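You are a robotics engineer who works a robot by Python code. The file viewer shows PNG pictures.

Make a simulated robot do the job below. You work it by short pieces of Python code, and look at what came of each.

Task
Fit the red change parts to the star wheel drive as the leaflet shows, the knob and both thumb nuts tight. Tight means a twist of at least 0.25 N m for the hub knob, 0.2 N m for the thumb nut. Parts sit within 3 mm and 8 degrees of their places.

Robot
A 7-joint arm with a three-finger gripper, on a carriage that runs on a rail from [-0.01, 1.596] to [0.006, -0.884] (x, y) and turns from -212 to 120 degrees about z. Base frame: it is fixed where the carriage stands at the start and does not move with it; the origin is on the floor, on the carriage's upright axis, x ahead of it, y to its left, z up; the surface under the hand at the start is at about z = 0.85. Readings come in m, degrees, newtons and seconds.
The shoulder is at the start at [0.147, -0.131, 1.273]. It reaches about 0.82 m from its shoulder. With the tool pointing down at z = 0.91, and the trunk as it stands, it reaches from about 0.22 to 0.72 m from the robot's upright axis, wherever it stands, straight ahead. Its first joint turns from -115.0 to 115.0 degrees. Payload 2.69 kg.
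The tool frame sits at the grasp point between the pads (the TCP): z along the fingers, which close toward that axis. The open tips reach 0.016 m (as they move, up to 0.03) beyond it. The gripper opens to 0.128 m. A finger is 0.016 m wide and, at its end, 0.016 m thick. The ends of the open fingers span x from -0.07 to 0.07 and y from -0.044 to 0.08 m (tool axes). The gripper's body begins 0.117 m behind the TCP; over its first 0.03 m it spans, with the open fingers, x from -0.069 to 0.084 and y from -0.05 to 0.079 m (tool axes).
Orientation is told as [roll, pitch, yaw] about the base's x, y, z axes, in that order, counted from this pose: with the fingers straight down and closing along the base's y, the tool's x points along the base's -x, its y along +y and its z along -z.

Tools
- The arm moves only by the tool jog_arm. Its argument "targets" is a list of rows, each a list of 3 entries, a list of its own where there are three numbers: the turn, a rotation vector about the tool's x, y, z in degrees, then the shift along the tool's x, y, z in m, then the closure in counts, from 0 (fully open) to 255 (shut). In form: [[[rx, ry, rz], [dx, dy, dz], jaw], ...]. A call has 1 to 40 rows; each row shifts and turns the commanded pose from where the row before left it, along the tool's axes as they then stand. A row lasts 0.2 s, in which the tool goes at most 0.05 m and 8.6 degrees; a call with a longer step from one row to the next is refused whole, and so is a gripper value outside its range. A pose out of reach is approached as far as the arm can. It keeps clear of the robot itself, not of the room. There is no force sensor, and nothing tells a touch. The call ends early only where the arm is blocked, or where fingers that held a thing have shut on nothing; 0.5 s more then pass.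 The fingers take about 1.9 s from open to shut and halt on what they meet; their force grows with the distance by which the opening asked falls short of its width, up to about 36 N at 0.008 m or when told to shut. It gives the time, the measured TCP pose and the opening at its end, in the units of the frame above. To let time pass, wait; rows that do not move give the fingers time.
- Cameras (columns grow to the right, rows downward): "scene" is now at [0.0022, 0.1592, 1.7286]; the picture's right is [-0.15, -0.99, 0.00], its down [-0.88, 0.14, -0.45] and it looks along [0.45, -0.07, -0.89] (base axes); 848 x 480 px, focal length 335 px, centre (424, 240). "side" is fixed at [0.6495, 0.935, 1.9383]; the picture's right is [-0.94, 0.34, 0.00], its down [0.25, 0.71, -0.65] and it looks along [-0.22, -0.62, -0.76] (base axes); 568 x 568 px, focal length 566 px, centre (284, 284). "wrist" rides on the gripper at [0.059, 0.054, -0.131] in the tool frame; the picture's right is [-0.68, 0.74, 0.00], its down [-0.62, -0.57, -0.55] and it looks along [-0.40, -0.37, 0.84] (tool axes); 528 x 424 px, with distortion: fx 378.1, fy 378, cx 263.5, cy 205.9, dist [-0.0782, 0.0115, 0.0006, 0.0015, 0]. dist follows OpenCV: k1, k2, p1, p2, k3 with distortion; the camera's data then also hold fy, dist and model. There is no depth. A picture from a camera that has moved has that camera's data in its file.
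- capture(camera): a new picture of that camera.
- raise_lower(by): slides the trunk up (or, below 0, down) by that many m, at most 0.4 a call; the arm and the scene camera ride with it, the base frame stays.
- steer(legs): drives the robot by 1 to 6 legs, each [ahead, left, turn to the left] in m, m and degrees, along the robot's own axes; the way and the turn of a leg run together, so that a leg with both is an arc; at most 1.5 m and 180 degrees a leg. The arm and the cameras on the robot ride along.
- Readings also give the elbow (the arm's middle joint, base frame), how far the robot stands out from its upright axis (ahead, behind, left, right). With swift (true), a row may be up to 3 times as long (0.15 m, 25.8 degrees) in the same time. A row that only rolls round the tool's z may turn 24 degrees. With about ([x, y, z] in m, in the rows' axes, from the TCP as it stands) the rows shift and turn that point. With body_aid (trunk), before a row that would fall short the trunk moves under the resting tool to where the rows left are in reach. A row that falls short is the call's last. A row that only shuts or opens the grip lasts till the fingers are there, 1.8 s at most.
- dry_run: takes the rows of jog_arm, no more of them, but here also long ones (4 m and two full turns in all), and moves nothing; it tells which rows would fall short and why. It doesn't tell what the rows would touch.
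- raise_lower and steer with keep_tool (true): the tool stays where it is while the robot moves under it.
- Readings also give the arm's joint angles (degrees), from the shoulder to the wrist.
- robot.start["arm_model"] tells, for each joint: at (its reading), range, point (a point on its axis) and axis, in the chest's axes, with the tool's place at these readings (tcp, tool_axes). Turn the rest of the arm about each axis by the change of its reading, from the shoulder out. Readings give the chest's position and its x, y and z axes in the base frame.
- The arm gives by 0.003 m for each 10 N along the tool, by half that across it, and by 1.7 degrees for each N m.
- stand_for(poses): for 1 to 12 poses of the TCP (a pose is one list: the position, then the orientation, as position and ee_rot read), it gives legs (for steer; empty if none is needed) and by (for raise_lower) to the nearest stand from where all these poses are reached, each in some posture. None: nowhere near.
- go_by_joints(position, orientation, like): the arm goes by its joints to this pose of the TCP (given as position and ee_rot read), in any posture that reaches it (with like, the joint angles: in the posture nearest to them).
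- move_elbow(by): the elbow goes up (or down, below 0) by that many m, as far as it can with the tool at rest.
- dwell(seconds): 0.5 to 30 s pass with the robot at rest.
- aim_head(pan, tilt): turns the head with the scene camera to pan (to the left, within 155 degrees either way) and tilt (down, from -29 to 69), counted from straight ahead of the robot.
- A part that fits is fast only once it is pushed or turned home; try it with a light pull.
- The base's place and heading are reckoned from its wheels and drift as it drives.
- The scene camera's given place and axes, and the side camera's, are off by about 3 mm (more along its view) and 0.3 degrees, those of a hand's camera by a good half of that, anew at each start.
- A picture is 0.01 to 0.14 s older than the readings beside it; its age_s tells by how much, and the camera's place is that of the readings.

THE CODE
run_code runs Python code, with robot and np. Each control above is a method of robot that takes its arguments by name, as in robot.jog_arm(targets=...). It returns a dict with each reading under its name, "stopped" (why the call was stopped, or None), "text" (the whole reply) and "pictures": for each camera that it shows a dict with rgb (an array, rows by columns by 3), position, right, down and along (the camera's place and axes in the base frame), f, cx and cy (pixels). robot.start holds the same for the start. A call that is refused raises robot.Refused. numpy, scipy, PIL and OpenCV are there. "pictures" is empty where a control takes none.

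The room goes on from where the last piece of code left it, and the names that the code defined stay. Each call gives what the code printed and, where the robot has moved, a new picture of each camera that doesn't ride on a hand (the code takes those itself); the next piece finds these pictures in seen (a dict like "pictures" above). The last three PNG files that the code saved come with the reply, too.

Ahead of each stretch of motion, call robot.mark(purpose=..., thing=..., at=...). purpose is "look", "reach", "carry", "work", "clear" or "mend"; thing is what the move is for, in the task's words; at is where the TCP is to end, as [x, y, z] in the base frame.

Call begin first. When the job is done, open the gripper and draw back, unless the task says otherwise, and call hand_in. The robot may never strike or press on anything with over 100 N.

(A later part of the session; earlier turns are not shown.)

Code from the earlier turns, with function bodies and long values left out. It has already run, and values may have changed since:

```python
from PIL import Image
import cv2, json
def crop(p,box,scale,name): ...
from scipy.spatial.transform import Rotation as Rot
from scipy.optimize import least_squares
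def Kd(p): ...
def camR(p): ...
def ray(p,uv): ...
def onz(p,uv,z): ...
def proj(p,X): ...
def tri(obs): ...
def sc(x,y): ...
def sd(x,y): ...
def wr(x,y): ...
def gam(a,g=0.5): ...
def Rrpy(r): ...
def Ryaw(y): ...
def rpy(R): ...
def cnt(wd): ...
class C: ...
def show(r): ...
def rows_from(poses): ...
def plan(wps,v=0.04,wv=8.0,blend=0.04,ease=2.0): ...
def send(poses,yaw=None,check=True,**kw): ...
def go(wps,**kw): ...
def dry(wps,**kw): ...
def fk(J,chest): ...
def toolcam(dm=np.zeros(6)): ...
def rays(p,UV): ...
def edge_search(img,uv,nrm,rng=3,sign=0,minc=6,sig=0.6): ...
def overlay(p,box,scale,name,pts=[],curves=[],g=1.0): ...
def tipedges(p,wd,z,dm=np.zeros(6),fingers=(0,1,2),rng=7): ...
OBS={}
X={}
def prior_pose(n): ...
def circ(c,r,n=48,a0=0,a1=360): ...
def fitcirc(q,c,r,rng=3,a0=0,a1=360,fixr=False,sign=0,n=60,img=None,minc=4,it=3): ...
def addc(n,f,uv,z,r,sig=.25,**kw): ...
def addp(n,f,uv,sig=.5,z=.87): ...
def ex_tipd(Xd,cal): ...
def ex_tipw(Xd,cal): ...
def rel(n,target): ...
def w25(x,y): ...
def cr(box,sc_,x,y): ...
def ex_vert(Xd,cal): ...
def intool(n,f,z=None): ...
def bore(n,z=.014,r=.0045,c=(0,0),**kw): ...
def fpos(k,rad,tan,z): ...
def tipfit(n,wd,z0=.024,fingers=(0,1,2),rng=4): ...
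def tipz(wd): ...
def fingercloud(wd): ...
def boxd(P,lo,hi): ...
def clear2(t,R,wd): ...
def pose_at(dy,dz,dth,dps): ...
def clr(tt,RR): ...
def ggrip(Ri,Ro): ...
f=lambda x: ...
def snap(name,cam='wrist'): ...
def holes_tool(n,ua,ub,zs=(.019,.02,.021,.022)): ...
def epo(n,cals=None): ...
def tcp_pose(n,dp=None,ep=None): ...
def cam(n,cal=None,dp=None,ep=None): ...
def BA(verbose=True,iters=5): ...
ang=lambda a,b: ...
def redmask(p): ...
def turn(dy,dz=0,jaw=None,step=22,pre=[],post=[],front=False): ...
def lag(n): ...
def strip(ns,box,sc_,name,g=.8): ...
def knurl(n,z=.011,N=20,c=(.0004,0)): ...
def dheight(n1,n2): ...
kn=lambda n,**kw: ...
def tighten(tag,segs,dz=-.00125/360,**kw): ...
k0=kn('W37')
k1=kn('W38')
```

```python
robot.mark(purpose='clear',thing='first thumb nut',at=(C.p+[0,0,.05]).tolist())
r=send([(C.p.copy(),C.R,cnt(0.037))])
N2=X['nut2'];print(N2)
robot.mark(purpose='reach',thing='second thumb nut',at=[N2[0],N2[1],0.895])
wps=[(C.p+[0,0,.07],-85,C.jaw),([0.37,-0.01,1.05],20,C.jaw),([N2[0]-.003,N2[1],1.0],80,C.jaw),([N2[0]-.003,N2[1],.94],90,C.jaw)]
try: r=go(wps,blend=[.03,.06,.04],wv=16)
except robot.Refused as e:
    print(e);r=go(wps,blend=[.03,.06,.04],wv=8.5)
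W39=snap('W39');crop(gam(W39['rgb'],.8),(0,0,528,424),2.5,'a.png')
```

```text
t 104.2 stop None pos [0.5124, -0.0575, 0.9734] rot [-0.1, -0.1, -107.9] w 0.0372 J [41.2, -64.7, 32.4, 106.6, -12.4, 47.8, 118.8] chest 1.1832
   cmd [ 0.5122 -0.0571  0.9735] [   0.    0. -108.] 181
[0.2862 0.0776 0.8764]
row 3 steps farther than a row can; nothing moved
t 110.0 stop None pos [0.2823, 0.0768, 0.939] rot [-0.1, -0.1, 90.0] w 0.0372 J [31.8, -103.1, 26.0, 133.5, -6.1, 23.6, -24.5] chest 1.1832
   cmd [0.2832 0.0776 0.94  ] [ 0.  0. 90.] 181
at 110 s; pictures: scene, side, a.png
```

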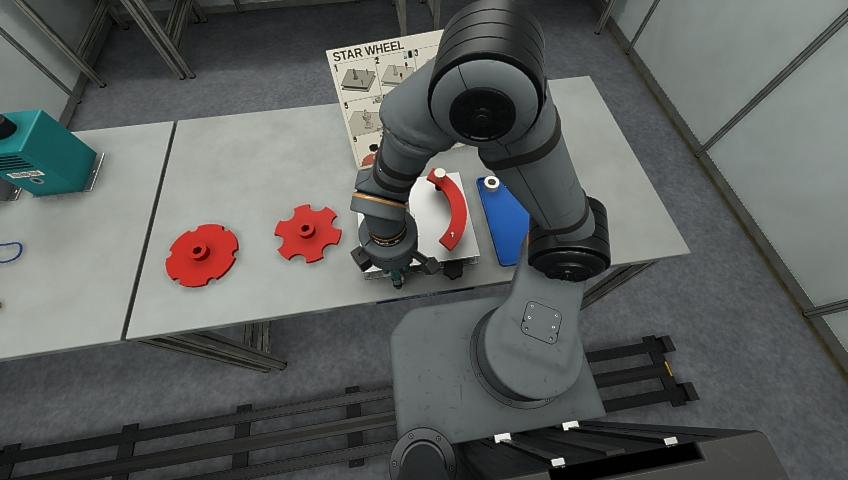

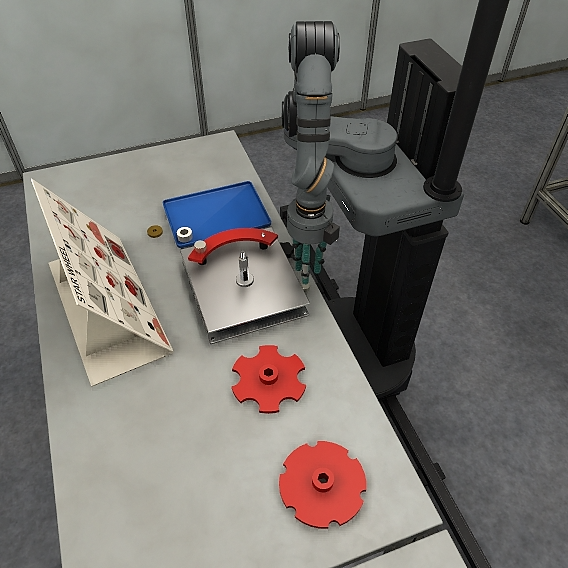

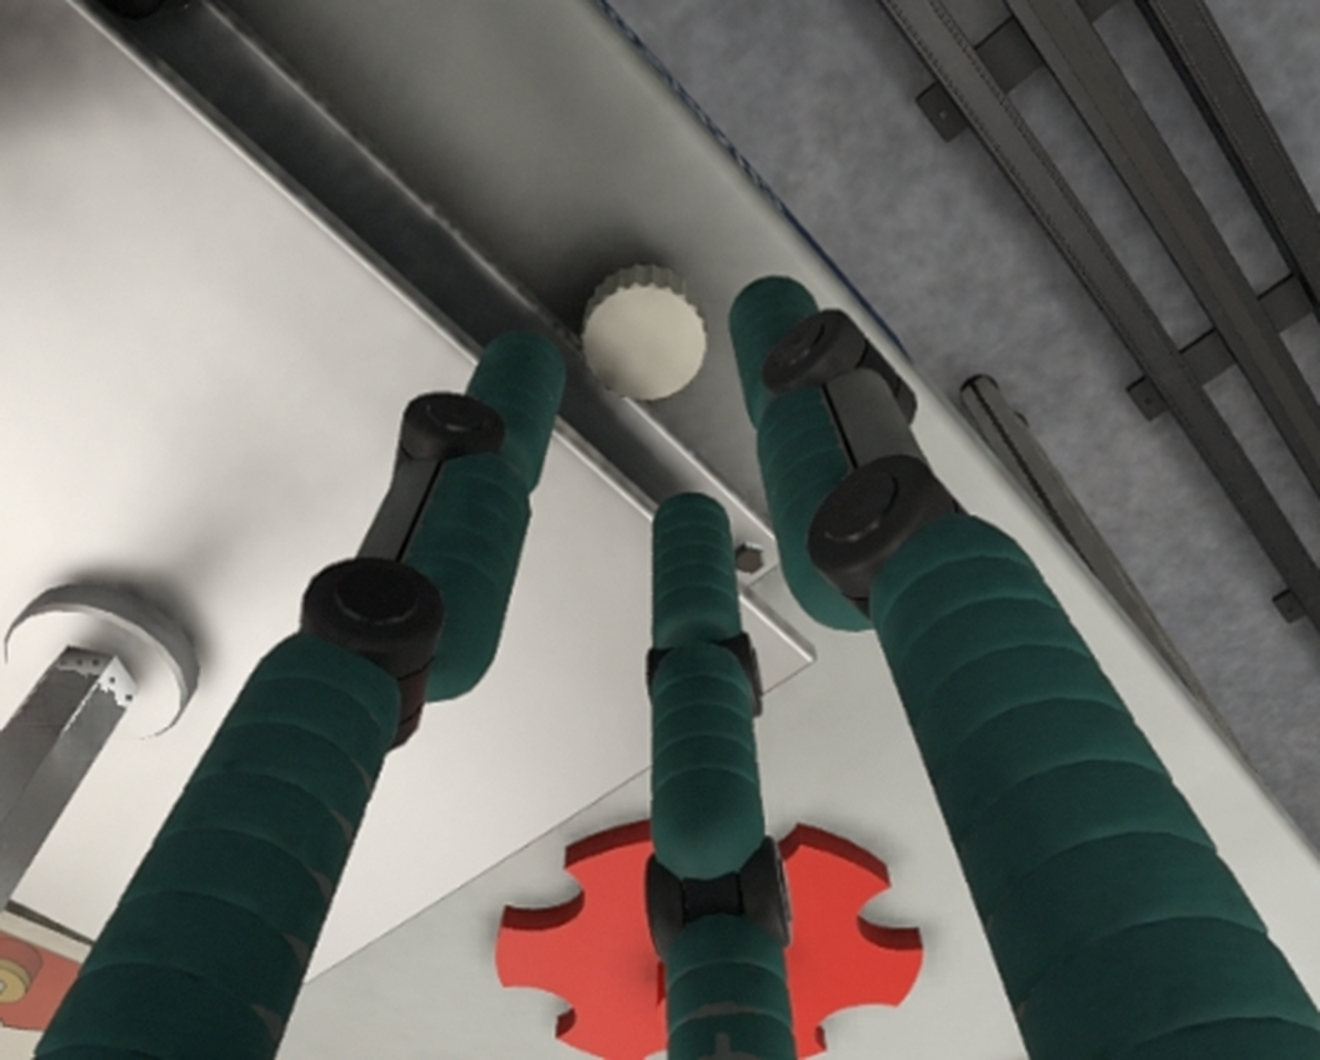

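```python
addc('W39','nut2',w25(645,343),.875,.0136,sign=-1,rng=3)
addp('W39','c near left',w25(815,659),.6)
e=addc('W39','shaft base',None,.909,.022,sign=0,rng=3,a0=130,a1=300,sig=.6);OBS.pop(('W39','shaft base'))
BA(['nut2','c near left','c near right'])
q=cam('W39');t,R=tcp_pose('W39');print(t-C.p)
for z in(.874,.875,.876):print(fitcirc(q,np.r_[X['nut2'][:2],z],.0136,sign=-1)[:2])
print('deck lower edge',[onz(q,w25(*u),.893) for u in((300,178),(440,322),(620,466))],'top',[onz(q,w25(*u),.901) for u in((290,198),(430,326),(610,480))])
N2=fitcirc(q,np.r_[X['nut2'][:2],.875],.0136,sign=-1)[0]
def clearN(t,R,wd,xe=.3045,c=N2,rad=.014):
    P=t+fingercloud(wd)@R.T;sp=P[P[:,2]<c[2]]
    return round(boxd(P,[xe,-.12,.893],[.556,.16,.901])*1e3,1),round((np.linalg.norm(sp[:,:2]-c[:2],axis=1).min()-rad)*1e3,1) if len(sp) else None,round(P[:,2].min(),4)
for dx in(0,-.002,-.003,-.004):
  print(dx,[(z,clearN(np.r_[N2[0]+dx,N2[1],z],Ryaw(90.5),.034)) for z in(.892,.894,.896,.898)])
```

```text
W39 nut2 [0.2867 0.0762 0.875 ] r 0.0136 res 0.11 n 55
W39 shaft base [0.4275 0.0374 0.9106] r 0.0210 res 0.15 n 47
chi2 92.2 n 143
W [0.99 0.13 0.27] [ 0.099 -0.196 -0.047] sd [0.23 0.23 0.35]
E1 [-0.28 -0.27  0.  ] [-0.     0.    -0.001] sd [0.38 0.56 0.1 ]
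c near left      [0.304  0.1549 0.9014] [0.68 0.73 0.54] 3 {}
c near right     [ 0.3071 -0.1216  0.9012] [0.31 0.29 0.53] 5 {}
nut2             [0.2868 0.0763 0.875 ] [0.94 0.89 2.52] 3 {}
[-0.0013 -0.001   0.0001]
(array([0.2871, 0.0766, 0.874 ]), np.float64(0.013668200937705778))
(array([0.2868, 0.0763, 0.875 ]), np.float64(0.013593271278025345))
(array([0.2865, 0.076 , 0.876 ]), np.float64(0.013529841676391674))
deck lower edge [array([0.3054, 0.0027, 0.893 ]), array([0.308 , 0.0393, 0.893 ]), array([0.3047, 0.0879, 0.893 ])] top [array([0.3061, 0.0041, 0.901 ]), array([0.3064, 0.0375, 0.901 ]), array([0.3052, 0.0857, 0.901 ])]
0 [(0.892, (np.float64(-3.1), np.float64(3.0), np.float64(0.8621))), (0.894, (np.float64(-3.1), np.float64(3.0), np.float64(0.8641))), (0.896, (np.float64(-3.1), np.float64(3.0), np.float64(0.8661))), (0.898, (np.float64(-3.1), np.float64(3.0), np.float64(0.8681)))]
-0.002 [(0.892, (np.float64(-2.9), np.float64(2.1), np.float64(0.8621))), (0.894, (np.float64(-2.2), np.float64(2.1), np.float64(0.8641))), (0.896, (np.float64(-2.2), np.float64(2.1), np.float64(0.8661))), (0.898, (np.float64(-2.2), np.float64(2.1), np.float64(0.8681)))]
-0.003 [(0.892, (np.float64(-2.9), np.float64(1.7), np.float64(0.8621))), (0.894, (np.float64(-1.2), np.float64(1.7), np.float64(0.8641))), (0.896, (np.float64(-1.2), np.float64(1.7), np.float64(0.8661))), (0.898, (np.float64(-1.2), np.float64(1.7), np.float64(0.8681)))]
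-0.004 [(0.892, (np.float64(-2.9), np.float64(1.3), np.float64(0.8621))), (0.894, (np.float64(-0.9), np.float64(1.3), np.float64(0.8641))), (0.896, (np.float64(-0.2), np.float64(1.3), np.float64(0.8661))), (0.898, (np.float64(-0.2), np.float64(1.3), np.float64(0.8681)))]
at 110 s; pictures: none, as the robot has not moved
```

```python
off=np.array([0.001,0.0008,0])
a=np.r_[N2[0]-.005,N2[1],.8955]+off
ps,y=plan([(a+[0,0,.025],90.5,cnt(.035)),(a,90.5,cnt(.035))],v=.014,blend=.01,ease=2)
ps+=[(a,Ryaw(90.5),cnt(.0305))]+[(a+[-d,0,0],Ryaw(90.5),cnt(.0305)) for d in(.002,.0065,.011,.013)]
r=send(ps,y)
W40=snap('W40');q=cam('W40');t,R=tcp_pose('W40');crop(gam(W40['rgb'],.8),(130,60,400,290),4,'a.png')
c,r_,e,m=fitcirc(q,np.r_[t[0]+.003,t[1],.875],.0136,sign=-1,rng=7,fixr=True,it=5);print(c,m,t,c-t)
overlay(W40,(200,100,330,230),7,'b.png',pts=[e],curves=[proj(q,circ(c,r_))])
```

```text
t 112.7 stop None pos [0.269, 0.0769, 0.8957] rot [-0.1, 0.0, 90.5] w 0.0308 J [33.1, -106.7, 34.8, 134.3, -3.7, 12.6, -19.6] chest 1.1832
   cmd [0.2698 0.0771 0.8955] [ 0.   0.  90.5] 194
[0.2698 0.075  0.875 ] 0.581793767006323 [0.2691 0.0766 0.896 ] [ 0.0007 -0.0015 -0.021 ]
at 113 s; pictures: scene, side, a.png, b.png
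```

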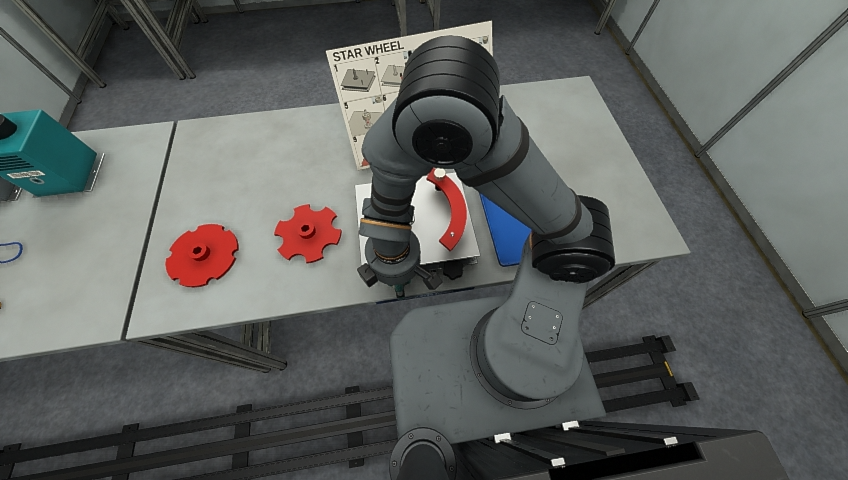

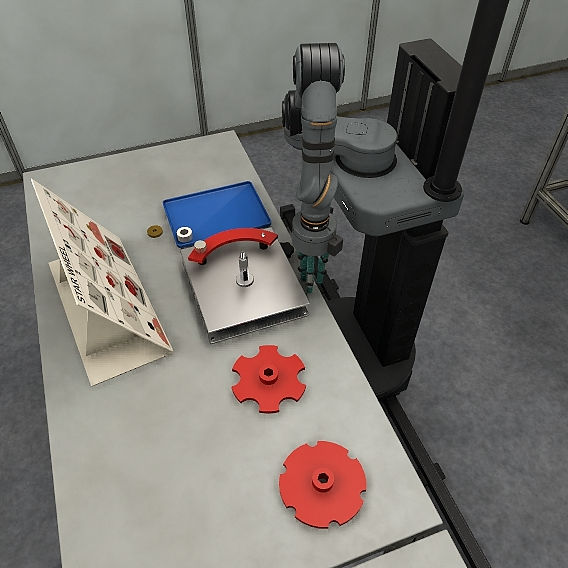

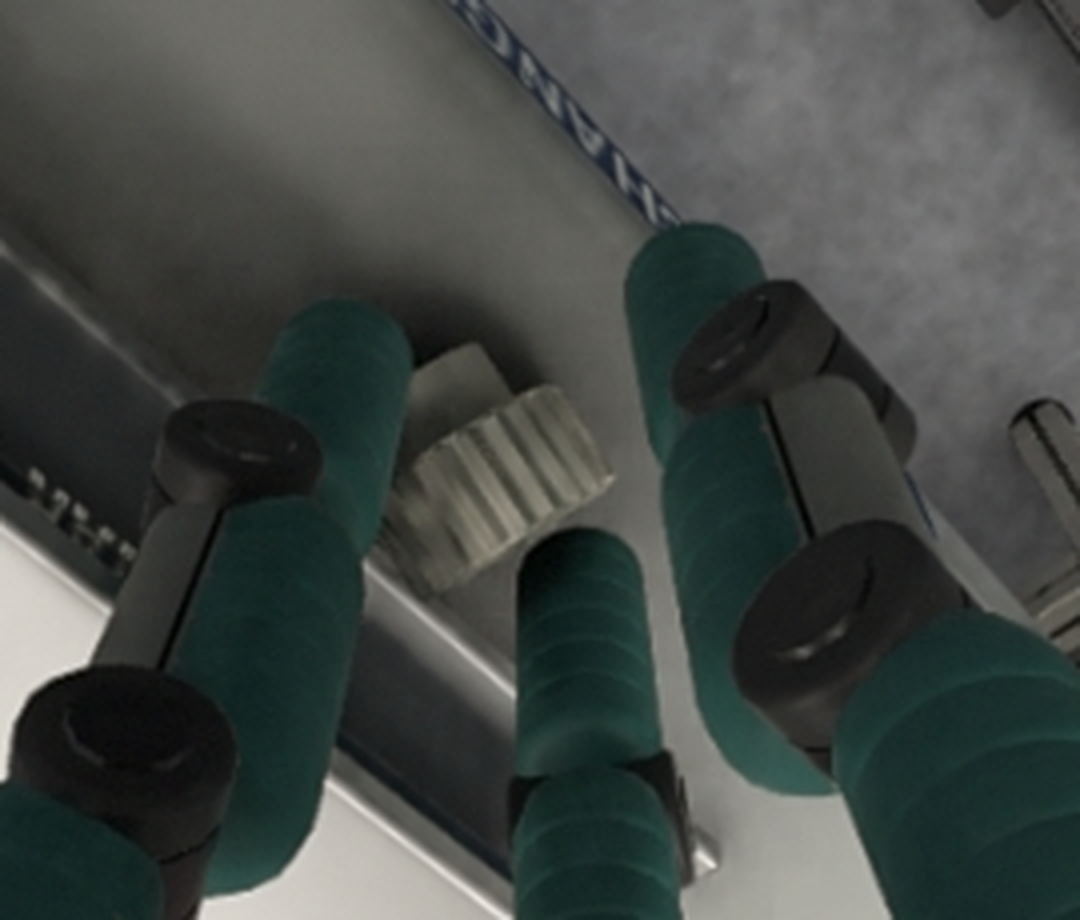

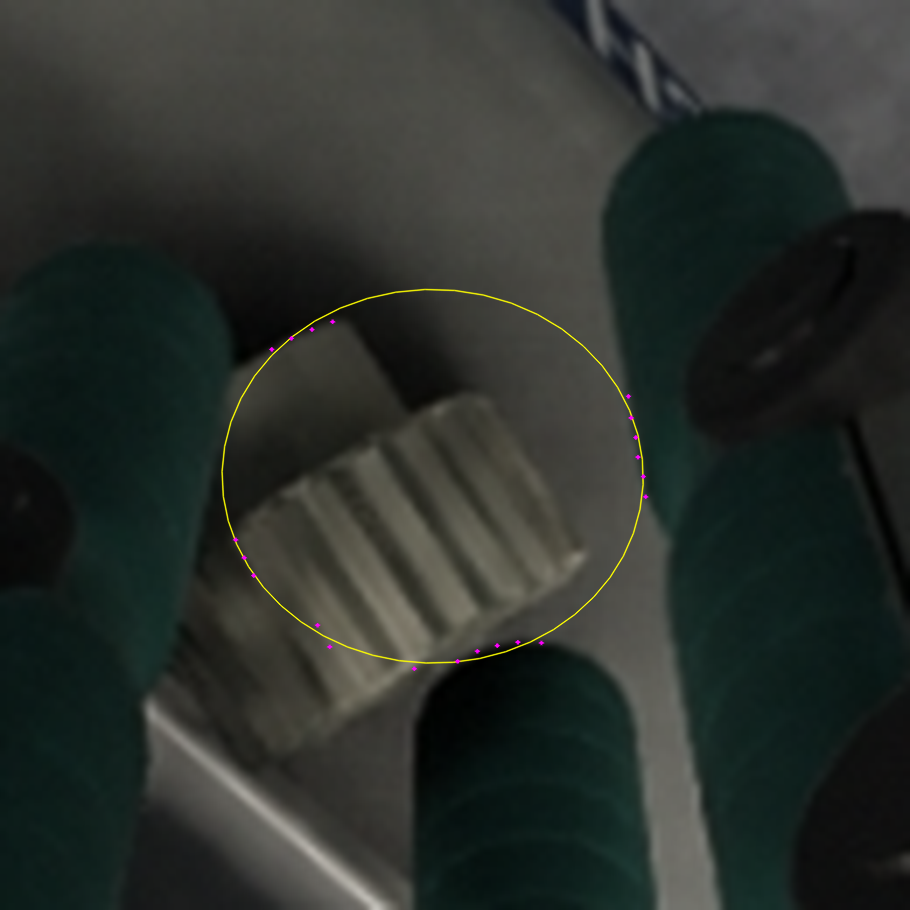

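```python
W41=snap('W41');print('change',np.abs(cv2.blur(W41['rgb'].astype(float)-W40['rgb'],(5,5))).max())
crop(gam(W41['rgb'],.55),(200,120,310,230),11,'a.png')
crop(gam(W41['rgb'],.7),(0,0,528,424),2.5,'b.png')
S41=snap('S41','scene');D41=snap('D41','side')
Image.fromarray(np.hstack([np.array(Image.fromarray(gam(p['rgb'],.7)).crop(b).resize((700,700),Image.LANCZOS)) for p,b in((S41,(370,250,430,310)),(D41,(280,255,340,315)))])).save('c.png')
```

```text
change 23.240000000000002
at 113 s; pictures: a.png, b.png, c.png
```

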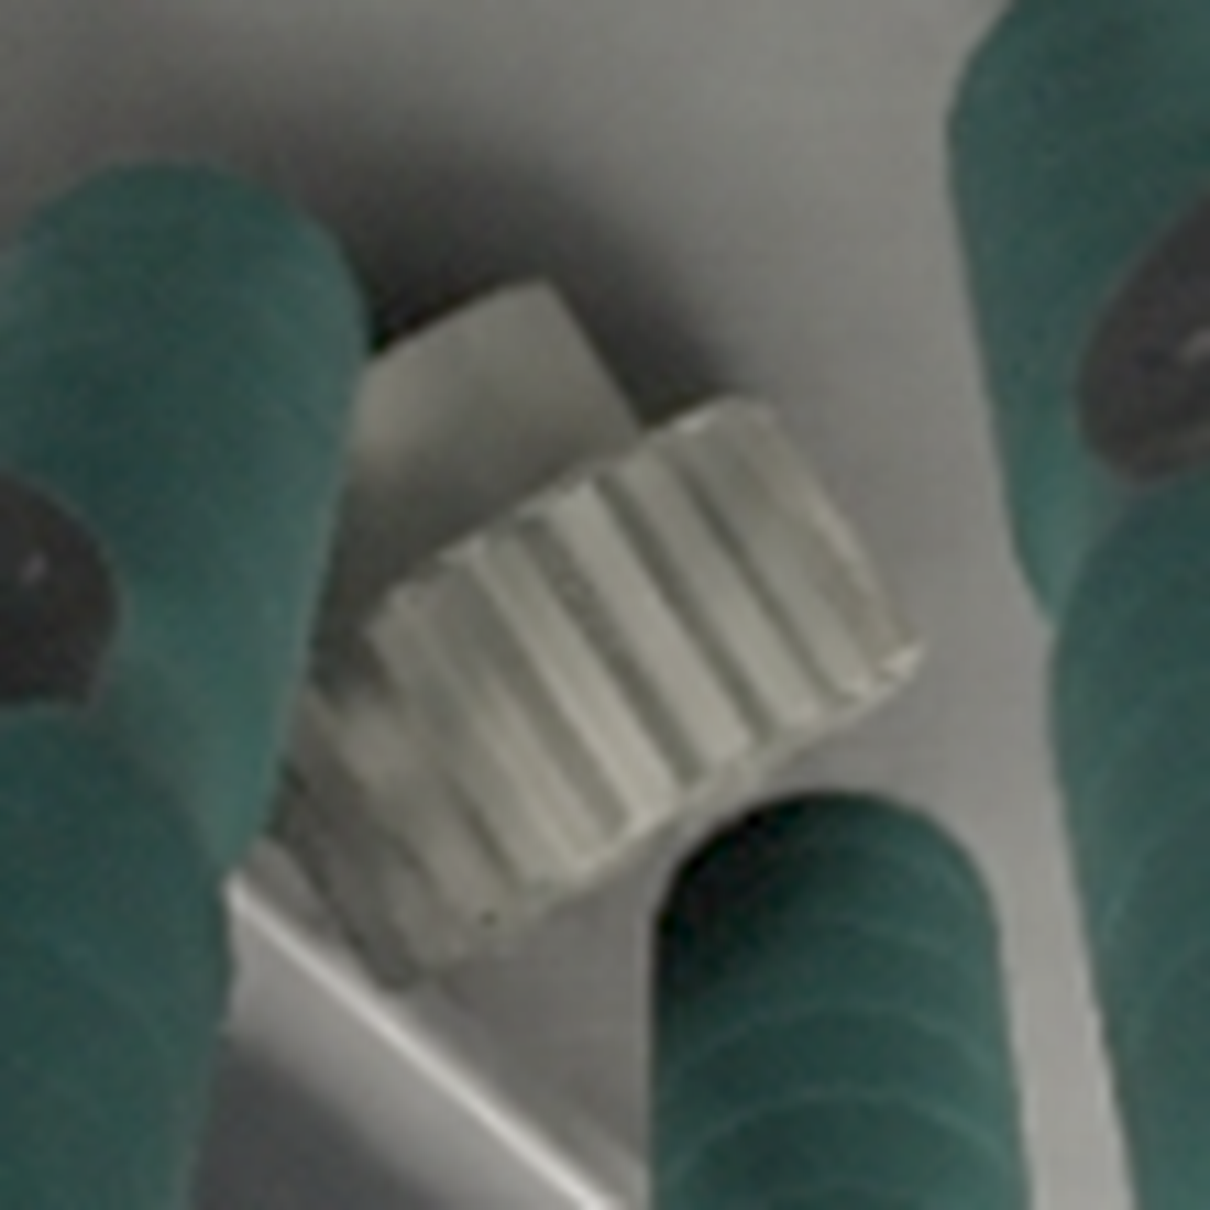

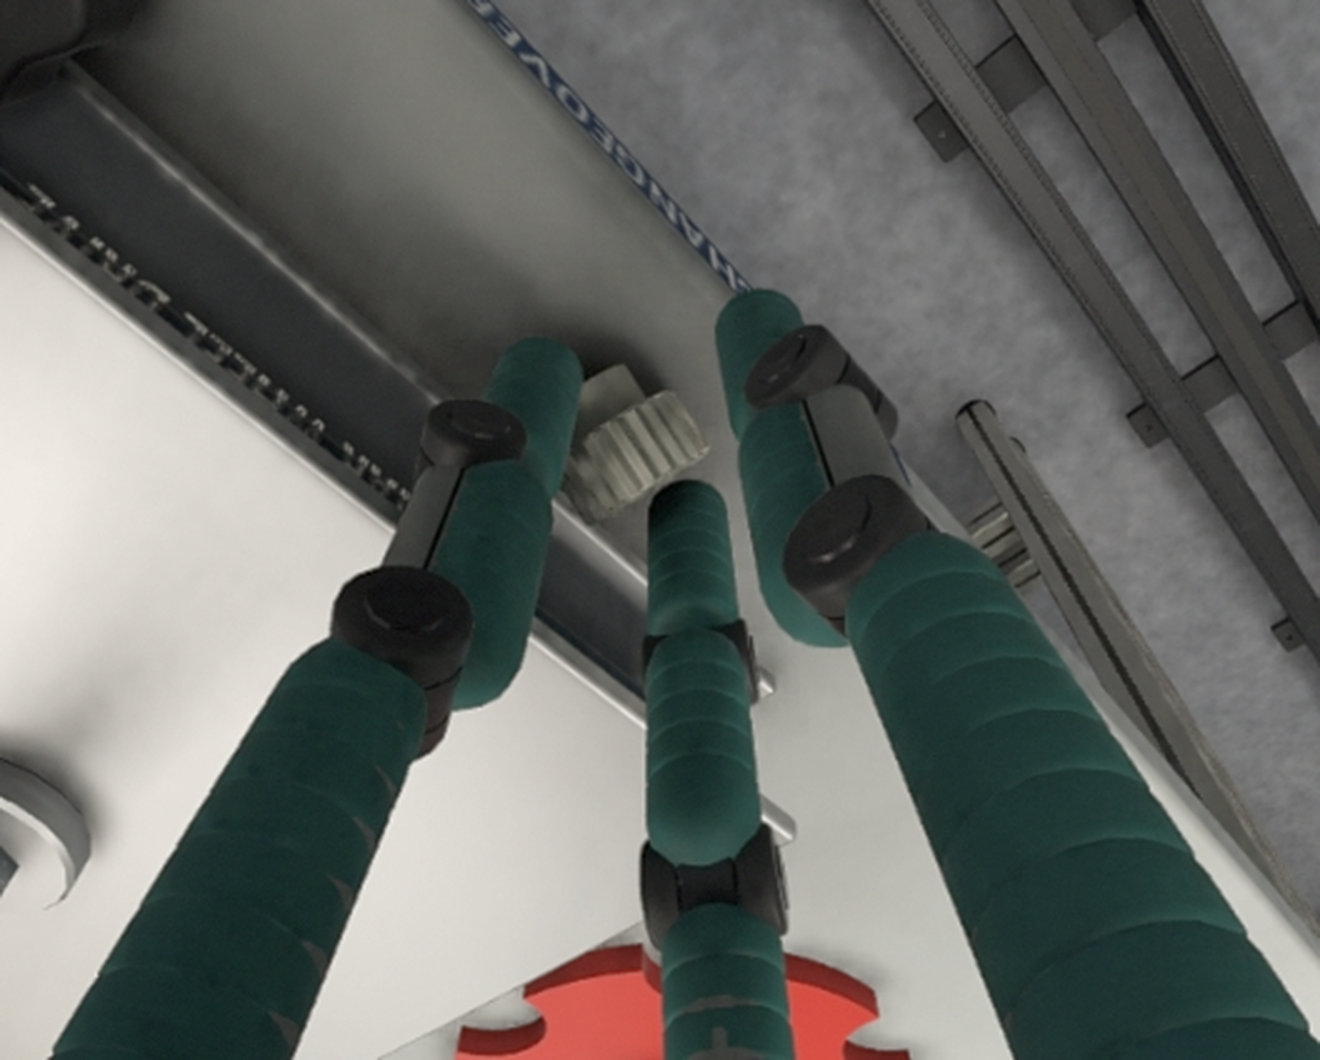

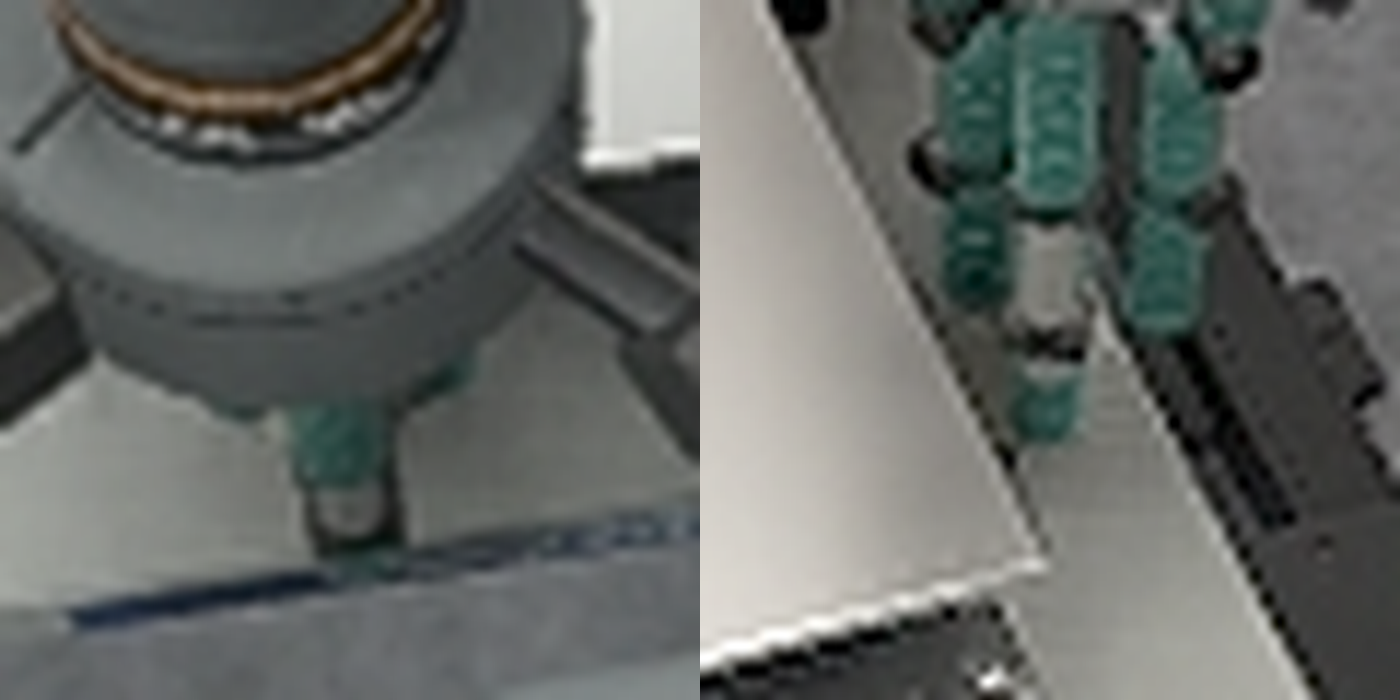

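```python
W42=snap('W42');print('change',np.abs(cv2.blur(W42['rgb'].astype(float)-W41['rgb'],(5,5))).max())
def axis(az,el): az,el=np.radians([az,el]);return np.array([np.cos(el)*np.cos(az),np.cos(el)*np.sin(az),np.sin(el)])
def ring(c,a,r,n=72):
    u=np.cross(a,[0.01,0.02,1.] if abs(a[2])<.9 else [1.,0,0]);u/=np.linalg.norm(u);v=np.cross(a,u);t_=np.linspace(0,2*np.pi,n);return c+r*(np.outer(np.cos(t_),u)+np.outer(np.sin(t_),v))
def nutparts(c,a,rs=.009,ls=.010,hh=.014):
    head=np.vstack([ring(c+a*(hh/2),a,.0131),ring(c+a*(hh/2-.0008),a,.0138),ring(c-a*(hh/2-.0008),a,.0138),ring(c-a*hh/2,a,.0131)])
    stem=np.vstack([ring(c-a*hh/2,a,rs),ring(c-a*(hh/2+ls-.0004),a,rs),ring(c-a*(hh/2+ls),a,rs-.0004)]);return head,stem
def hull(q,P): 
    uv=proj(q,P);return uv[cv2.convexHull(uv.astype(np.float32),returnPoints=False)[:,0]]
def hdist(H_,pts):
    e=np.roll(H_,-1,0)-H_;n=np.c_[e[:,1],-e[:,0]];n/=np.linalg.norm(n,axis=1)[:,None]+1e-12;n*=np.sign(((H_-H_.mean(0))*n).sum(1))[:,None]
    return np.array([((p-H_)*n).sum(1).max() for p in pts])
b=(200,120)
hp=np.array([cr(b,11,*u) for u in((660,424),(715,398),(775,420),(850,530),(918,640),(890,695),(760,775),(600,875),(470,958),(405,988),(350,925),(295,840),(560,492),(440,557))])
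sp=np.array([cr(b,11,*u) for u in((380,352),(450,315),(520,283),(560,300),(600,362),(635,415))])
q=cam('W41')
def f(x):
    h,s_=nutparts(x[:3]*1e-3,axis(*x[3:5]),x[5]*1e-3,x[6]*1e-3,x[7]*1e-3)
    return np.r_[hdist(hull(q,h),hp)/.3,hdist(hull(q,s_),sp)/.3,(h[:,2].min()-.851)*1e3/.5,(s_[:,2].min()-h[:,2].min())*1e3/wz]
for wz in(100,.1):
    z=least_squares(f,[282,82,867,85,27,9,10,14]);print(z.x,z.fun.round(1))
NC,NA=z.x[:3]*1e-3,axis(*z.x[3:5]);ND=z.x[5:]*1e-3
h,s_=nutparts(NC,NA,*ND);cl=lambda H_:np.vstack([H_,H_[:1]])
overlay(W42,(200,120,310,230),9,'a.png',pts=[hp,sp],curves=[cl(hull(q,h)),cl(hull(q,s_))],g=.55)
t,R=tcp_pose('W41');print(t,[t+R@fpos(k,.0234,0,.0297) for k in range(3)])
print('table edge',onz(q,w25(560,110),.848),onz(q,w25(1250,930),.848),'foot',onz(q,w25(300,280),.856),'housing',onz(q,w25(250,275),.856))
```

```text
change 19.28
[281.2094  80.7203 867.0811  84.3015  25.7085   8.6471   8.9974  14.5724] [ 0.8  0.5  0.   1.5  1.2  0.7 -0.2 -0.5 -0.   0.2  1.3  1.6 -2.   0.5  0.7 -0.3 -0.4 -0.3 -0.   0.4  1.7  0. ]
[281.3219  80.9121 866.9582  85.2061  26.9057   8.831    9.1751  14.2876] [ 1.   1.2  0.6  1.8  1.1  1.3 -0.1 -0.8 -0.5  0.1  1.3  1.4 -2.2  0.5  0.3 -0.6 -0.3 -0.5 -0.4 -0.2  1.6  1. ]
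[0.2691 0.0765 0.8961] [array([0.2458, 0.0763, 0.8663]), array([0.2807, 0.0969, 0.8664]), array([0.2811, 0.0564, 0.8664])]
table edge [0.2497 0.0273 0.848 ] [0.2589 0.363  0.848 ] foot [0.3058 0.0148 0.856 ] housing [0.3121 0.0076 0.856 ]
at 113 s; pictures: a.png
```

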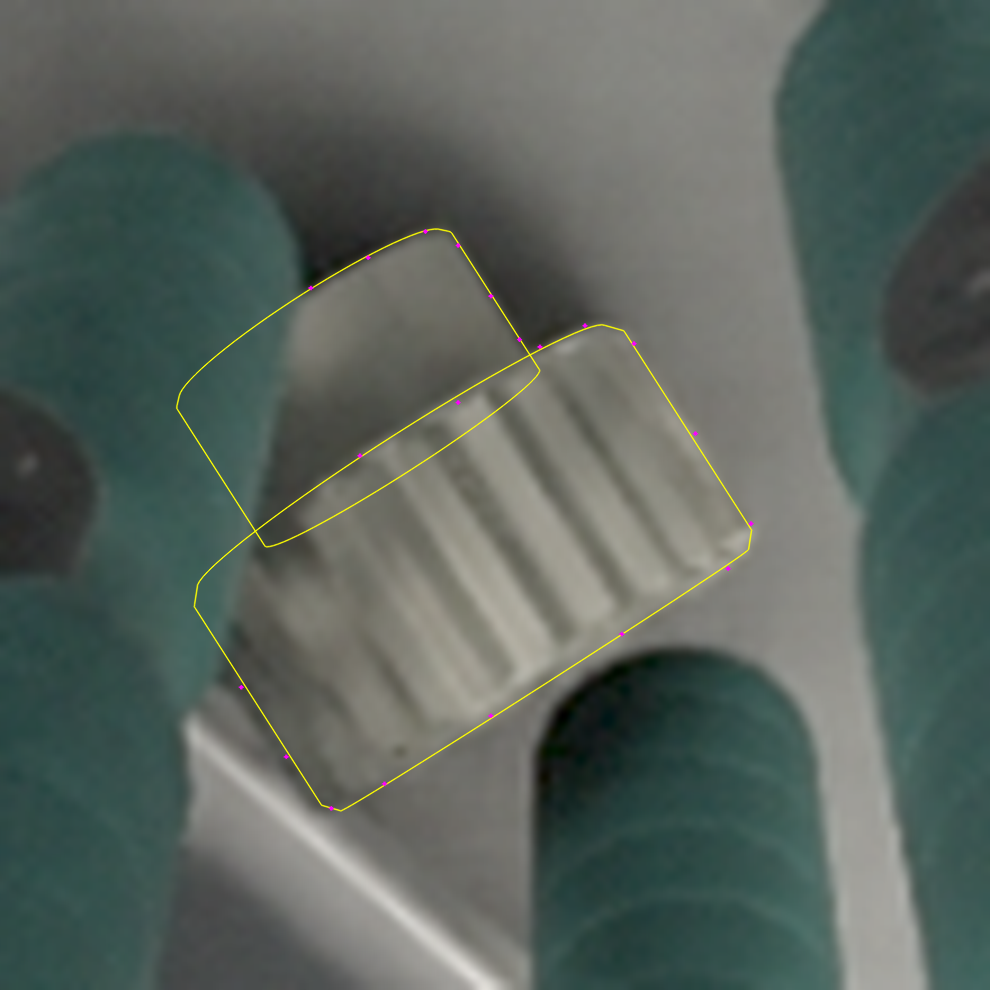

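```python
df=np.abs(cv2.blur(W42['rgb'].astype(float)-W41['rgb'],(5,5))).max(2);print('largest change at',np.unravel_index(df.argmax(),df.shape),'near nut',df[140:215,225:290].max())
from functools import lru_cache
@lru_cache(None)
def fingercloud(wd):
    P=[];r0=wd/2+.008;zt=tipz(wd);an=np.linspace(0,2*np.pi,24,endpoint=False)
    for k in range(3):
        for s_,rr in [(0,.0001),(0,.004),(.0003,.0055),(.0012,.0068),(.0025,.0077)]+[(x,.008) for x in np.arange(.004,.04,.001)]+[(x,.0095) for x in np.arange(.045,.085,.003)]:
            P+=[fpos(k,r0+rr*np.cos(a),rr*np.sin(a),zt-s_) for a in an]
        for h in(-.0105,0,.0105):
            P+=[fpos(k,r0+.008+.007*np.cos(a),h,zt-.043+.007*np.sin(a)) for a in an]+[fpos(k,r0+.009+.008*np.cos(a),h,zt-.085+.008*np.sin(a)) for a in an]
        for h in(-.0045,.0045): P+=[fpos(k,r0+.0105,h,zt-x) for x in np.arange(.027,.085,.002)]
    return np.array(P)
def cyld(P,c,a,r,hl):
    s_=(P-c)@a;d=np.c_[np.linalg.norm(P-c-np.outer(s_,a),axis=1)-r,np.abs(s_)-hl];return (np.linalg.norm(np.maximum(d,0),axis=1)+np.minimum(d.max(1),0)).min()
def nutd(P,c,a): return min(cyld(P,c,a,.014,.007),cyld(P,c-a*.0115,a,.009,.0046))
def pinch_pose(c,a,gam,phi,dev,depth,da,dp,third):
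    n=np.array([0,0,1.])-a*a[2];n/=np.linalg.norm(n);p=np.cross(a,n)
    Q=Rot.from_rotvec(-a*phi,degrees=True).as_matrix();n=Q@n;p=Q@p
    h=np.cos(np.radians(gam))*a+np.sin(np.radians(gam))*n
    Q=Rot.from_rotvec(n*dev,degrees=True).as_matrix();h=Q@h;p2=Q@p;u=np.cross(h,p2);u*=np.sign(u@a)
    ut=fpos(third,1,0,0);zt=np.array([0,0,1.]);R=np.c_[u,np.cross(-h,u),-h]@np.c_[ut,np.cross(zt,ut),zt].T
    return c+a*da+p*dp-R@(-ut*.0127+[0,0,.030-depth]),R
def clrN(t,R,wd):
    P=t+fingercloud(wd)@R.T
    return np.array([boxd(P,[.3048,-.12,.893],[.556,.156,.901]),boxd(P,[.3048,-.12,.84],[.556,.156,.856]),P[:,2].min()-.851,nutd(P,NC,NA)])*1e3
res=[]
for gam in(50,63,75):
  for phi in(12,16,20,24):
    for dev in(0,8):
      for dp in(0,-.001,-.002):
        t_,R_=pinch_pose(NC,NA,gam,phi,dev,.005,.001,dp,0);c_=clrN(t_,R_,.040);res.append((c_.min(),gam,phi,dev,dp,c_.round(1)))
for r_ in sorted(res,key=lambda x:-x[0])[:10]:print(r_)
print('now',clrN(t,R,.0308))
```

```text
largest change at (np.int64(219), np.int64(14)) near nut 9.92
(np.float64(0.7753635166966033), 63, 24, 0, -0.001, array([ 0.9, 11.9,  0.8,  1.3]))
(np.float64(0.6624279385761822), 75, 24, 0, 0, array([ 0.8, 13.9,  0.7,  2.3]))
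(np.float64(0.29971955209096013), 75, 24, 0, -0.001, array([ 1.7, 13.8,  0.3,  1.3]))
(np.float64(0.253263901002802), 63, 24, 0, -0.002, array([ 1.9, 12.1,  0.4,  0.3]))
(np.float64(0.2513085646302041), 75, 20, 0, -0.002, array([ 0.4, 12.4,  1.6,  0.3]))
(np.float64(0.24872332857045315), 50, 24, 0, -0.002, array([0.6, 4.1, 0.5, 0.2]))
(np.float64(0.20928400649020823), 63, 20, 8, -0.002, array([ 0.6, 14.3,  0.5,  0.2]))
(np.float64(0.14387966649109796), 75, 20, 8, -0.002, array([ 0.7, 13.8,  0.1,  0.2]))
(np.float64(0.058031500109079204), 63, 24, 0, 0, array([ 0.1, 11.7,  1.1,  2.3]))
(np.float64(-0.06298883439426195), 75, 24, 0, -0.002, array([ 2.7, 13.7, -0.1,  0.3]))
now [ 8.8579 20.512  15.3177 -0.3531]
at 113 s; pictures: none, as the robot has not moved
```

```python
robot.mark(purpose='mend',thing='second thumb nut',at=[0.2674,0.0792,0.883])
off=C.p-t;print(off)
a=np.array([0.2674,0.0792,0.896])+off
r=send([(C.p.copy(),C.R,cnt(.038)),((C.p+a)/2,Ryaw(88),cnt(.043)),(a,Ryaw(85.5),cnt(.047))],85.5)
W43=snap('W43');q=cam('W43');t,R=tcp_pose('W43');h,s_=nutparts(NC,NA,*ND)
overlay(W43,(180,100,330,240),7,'a.png',curves=[cl(hull(q,h)),cl(hull(q,s_))],g=.55)
print(t,clrN(np.r_[t[:2],.883],R,.047))
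```

```text
[ 0.0007  0.0005 -0.0006]
t 114.2 stop None pos [0.2677, 0.0791, 0.8958] rot [0.0, 0.1, 85.6] w 0.0471 J [33.1, -107.1, 35.2, 133.5, -3.6, 13.3, -14.6] chest 1.1832
   cmd [0.2681 0.0797 0.8954] [ 0.   0.  85.5] 161
Traceback (most recent call last):
  File "code65", line 7, in <module>
    overlay(W43,(180,100,330,240),7,'a.png',curves=[cl(hull(q,h)),cl(hull(q,s_))],g=.55)
    ~~~~~~~^^^^^^^^^^^^^^^^^^^^^^^^^^^^^^^^^^^^^^^^^^^^^^^^^^^^^^^^^^^^^^^^^^^^^^^^^^^^^
  File "code9", line 20, in overlay
    im=np.array(Image.fromarray(gam(p['rgb'],g)).crop(box).resize((int((box[2]-box[0])*scale),int((box[3]-box[1])*scale)),Image.LANCZOS))
                                ~~~^^^^^^^^^^^^
TypeError: 'int' object is not callable
at 114 s; pictures: scene, side
```

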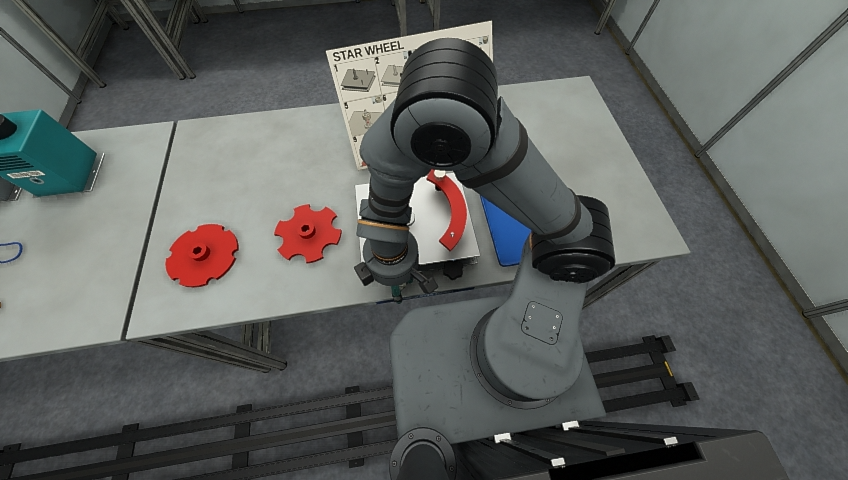

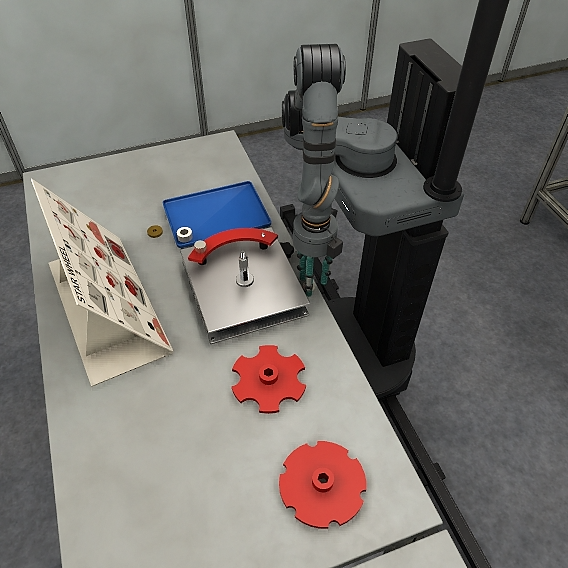

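```python
def gam(a,g=0.5): return (255*(a/255.)**g).astype(np.uint8)
W43=snap('W43');q=cam('W43');t,R=tcp_pose('W43');h,s_=nutparts(NC,NA,*ND)
overlay(W43,(180,100,330,240),7,'a.png',curves=[cl(hull(q,h)),cl(hull(q,s_))],g=.55)
print(t,clrN(np.r_[t[:2],.883],R,.047))
```

```text
[0.2675 0.0787 0.8962] [ 2.3668 11.5514  1.81    3.4013]
at 114 s; pictures: a.png
```

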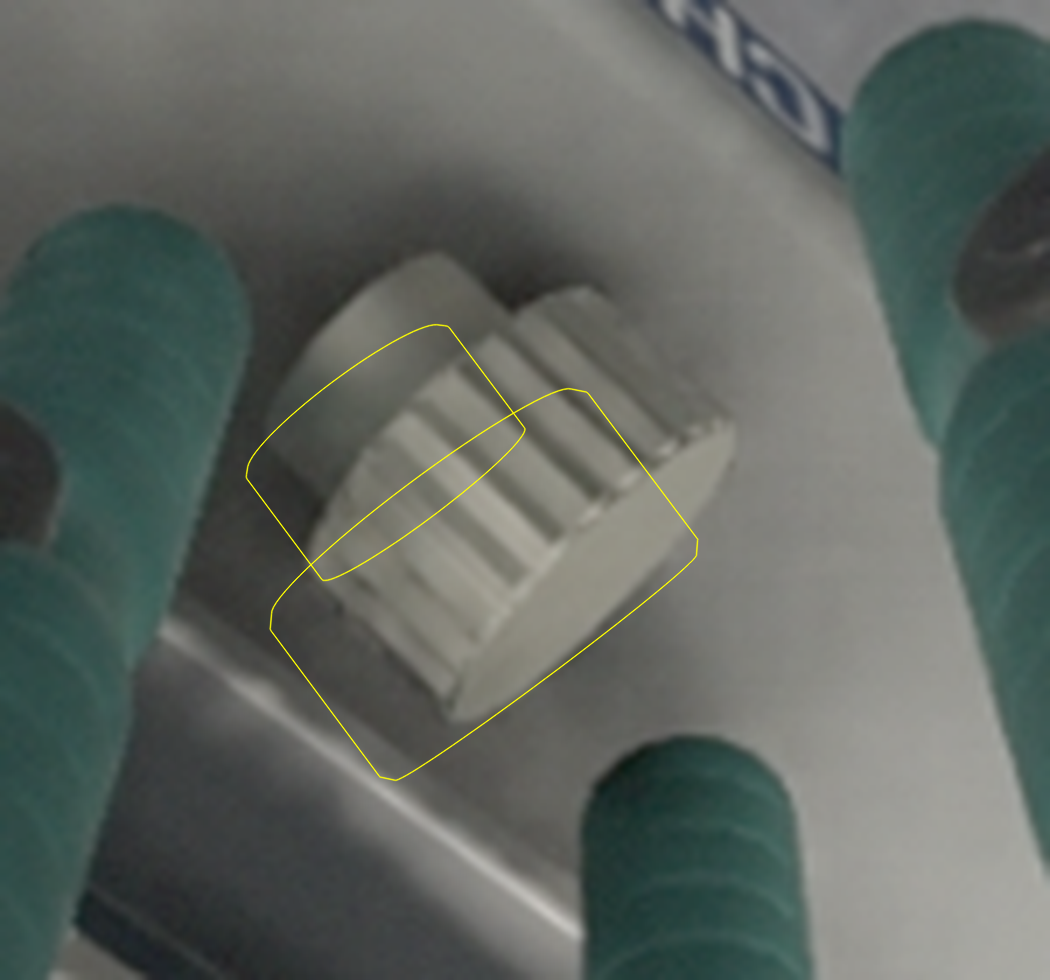

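```python
b=(180,100)
def fitnut(q,hp,sp,x0,fp=None,ztab=None,dims=(.0088,.0093,.0143)):
    def f(x):
        a=axis(*x[3:5]);h,s_=nutparts(x[:3]*1e-3,a,*dims)
        o=[hdist(hull(q,h),hp)/.3,hdist(hull(q,s_),sp)/.3]
        if fp is not None:o.append(hdist(hull(q,ring(x[:3]*1e-3+a*dims[2]/2,a,.0131)),fp)/.4)
        if ztab:o.append([(h[:,2].min()-ztab)*1e3/.5,(s_[:,2].min()-h[:,2].min())*1e3/.2])
        return np.concatenate(o)
    z=least_squares(f,x0);print(z.x,z.fun.round(1));return z.x[:3]*1e-3,axis(*z.x[3:5])
L=lambda b,s_,us:np.array([cr(b,s_,*u) for u in us])
hp=L(b,7,((580,285),(660,355),(725,415),(735,440),(690,525),(600,625),(520,692),(460,720),(390,655),(325,595),(312,550),(370,450),(460,360),(530,305)))
sp=L(b,7,((435,251),(480,283),(510,308),(380,275),(320,335),(275,410)))
fp=L(b,7,((700,442),(620,500),(540,580),(480,660)))
NC,NA=fitnut(q,hp,sp,[275,80,867,98,27],fp,.851)
W44=snap('W44');print('change',np.abs(cv2.blur(W44['rgb'].astype(float)-W43['rgb'],(5,5)))[130:210,210:290].max())
h,s_=nutparts(NC,NA,*ND);overlay(W44,(180,100,330,240),7,'a.png',curves=[cl(hull(q,h)),cl(hull(q,s_))],g=.55)
res=[]
for g_ in(45,52,63):
  for phi in(0,5,10,15):
      for dp in(0,-.001):
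        t_,R_=pinch_pose(NC,NA,g_,phi,0,.006,.001,dp,1);c_=clrN(t_,R_,.044);res.append((round(c_.min(),1),g_,phi,dp,c_.round(1),rpy(R_).round(0)))
for r_ in sorted(res,key=lambda x:-x[0])[:10]:print(*r_)
```

```text
[274.6984  78.7874 866.8823  97.6852  30.1914] [ 2.7 -0.5 -0.   0.1  0.2  0.4  0.1  2.2  0.1  1.7  1.4 -0.1 -1.8 -0.2  0.6  0.2  1.4  0.4 -1.2 -1.2  0.4  1.   1.2  0.6  1.5 -2.8]
change 3.0
-0.5 52 15 -0.001 [-0.5 11.5  3.5  3. ] [ -8.  12. 118.]
-0.6 63 15 -0.001 [-0.6 11.3  3.2  3. ] [-13.   3. 120.]
-1.2 45 15 -0.001 [-0.5 11.4 -1.2  3. ] [ -5.  18. 118.]
-1.4 45 15 0 [-1.4 11.4 -1.   4. ] [ -5.  18. 118.]
-1.4 52 15 0 [-1.4 11.5  3.7  4. ] [ -8.  12. 118.]
-1.6 63 15 0 [-1.6 11.2  3.4  4. ] [-13.   3. 120.]
-2.1 45 10 -0.001 [-2.1  9.5 -1.5  3. ] [ -0.  17. 121.]
-2.2 52 10 -0.001 [-2.2  9.6  3.9  3. ] [ -4.  11. 122.]
-2.2 63 10 -0.001 [-2.2  9.3  5.4  3. ] [ -9.   1. 123.]
-2.8 45 10 0 [-2.8  9.4 -1.4  4. ] [ -0.  17. 121.]
at 114 s; pictures: a.png
```

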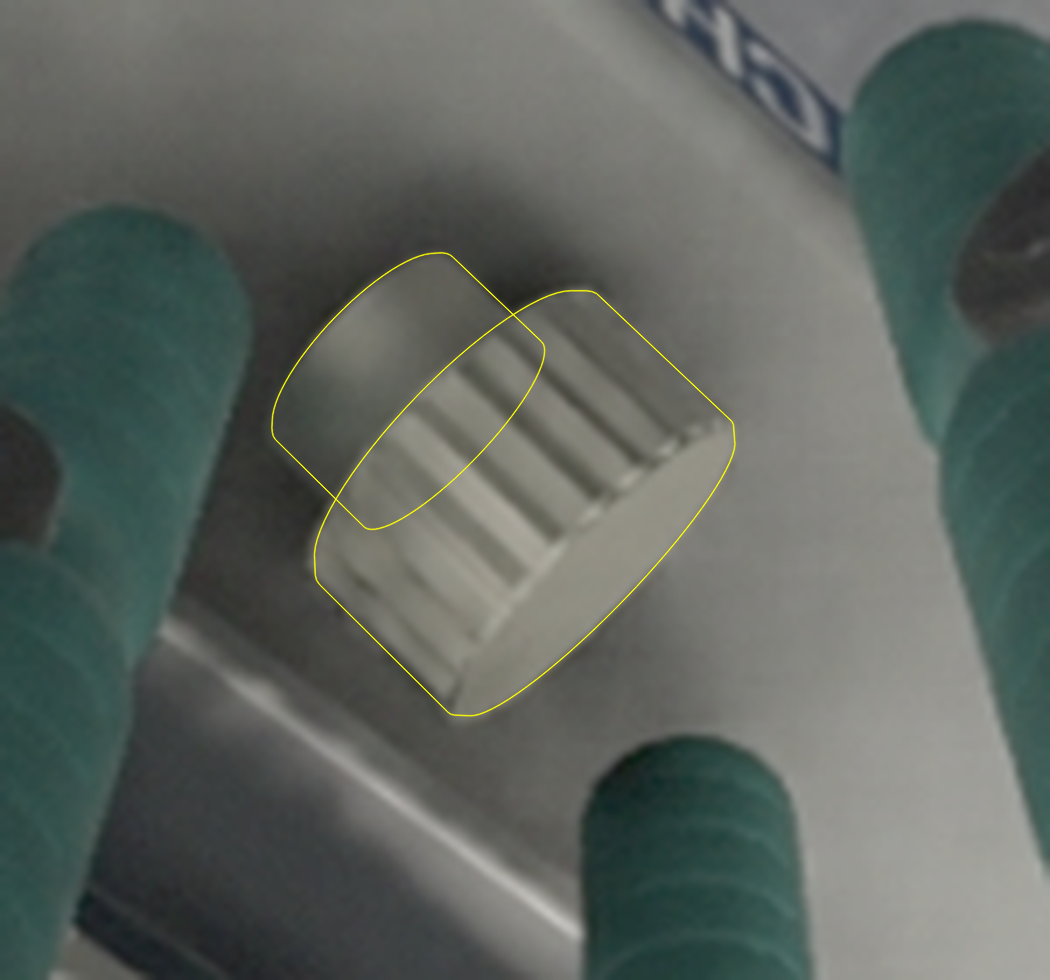

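```python
res=[]
for g_ in(48,52,56,62):
  for phi in(14,17,20,23):
    for dev in(-6,0,6):
      for dp in(0,-.001):
        t_,R_=pinch_pose(NC,NA,g_,phi,dev,.0045,.001,dp,1);c_=clrN(t_,R_,.042);res.append((round(c_.min(),1),g_,phi,dev,dp,c_.round(1),rpy(R_).round(0),t_))
for r_ in sorted(res,key=lambda x:-x[0])[:8]:print(*r_)
r_=max(res,key=lambda x:x[0]);t_,R_=pinch_pose(NC,NA,*r_[1:4],.0045,.001,r_[4],1)
P=t_+fingercloud(.042)@R_.T;d=np.array([boxd(p[None],[.3048,-.12,.893],[.556,.156,.901]) for p in P]);print('closest',fingercloud(.042)[d.argmin()],P[d.argmin()])
dry([(C.p+[0,0,.02],86,cnt(.047)),(t_-R_[:,2]*.025,rpy(R_),cnt(.042)),(t_,rpy(R_),cnt(.042))],blend=.005)
```

```text
2.8 62 23 -6 0 [ 2.8 14.7  3.3  2.8] [-17.   3. 111.] [0.2688 0.0908 0.893 ]
2.5 56 23 -6 0 [ 2.5 14.9  3.6  2.8] [-14.   8. 109.] [0.2696 0.0934 0.8918]
2.4 52 17 6 0 [ 2.4 15.2  3.1  2.8] [-12.  16. 121.] [0.2663 0.0953 0.8897]
2.3 52 23 -6 0 [ 2.3 14.7  3.6  2.8] [-12.  12. 108.] [0.2702 0.0951 0.8909]
2.3 56 17 6 0 [ 2.3 15.3  3.   2.8] [-14.  12. 122.] [0.2661 0.0936 0.8907]
2.2 52 17 6 -0.001 [ 3.4 15.3  2.8  2.2] [-12.  16. 121.] [0.2653 0.0953 0.8895]
2.2 56 17 6 -0.001 [ 3.3 15.4  2.8  2.2] [-14.  12. 122.] [0.2651 0.0936 0.8905]
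2.2 56 20 0 0 [ 2.2 15.1  3.3  3.1] [-14.  10. 116.] [0.2678 0.0937 0.8913]
closest [ 0.032  -0.0236  0.0031] [0.302  0.0695 0.8987]
7 every row is in reach
at 114 s; pictures: scene, side
```

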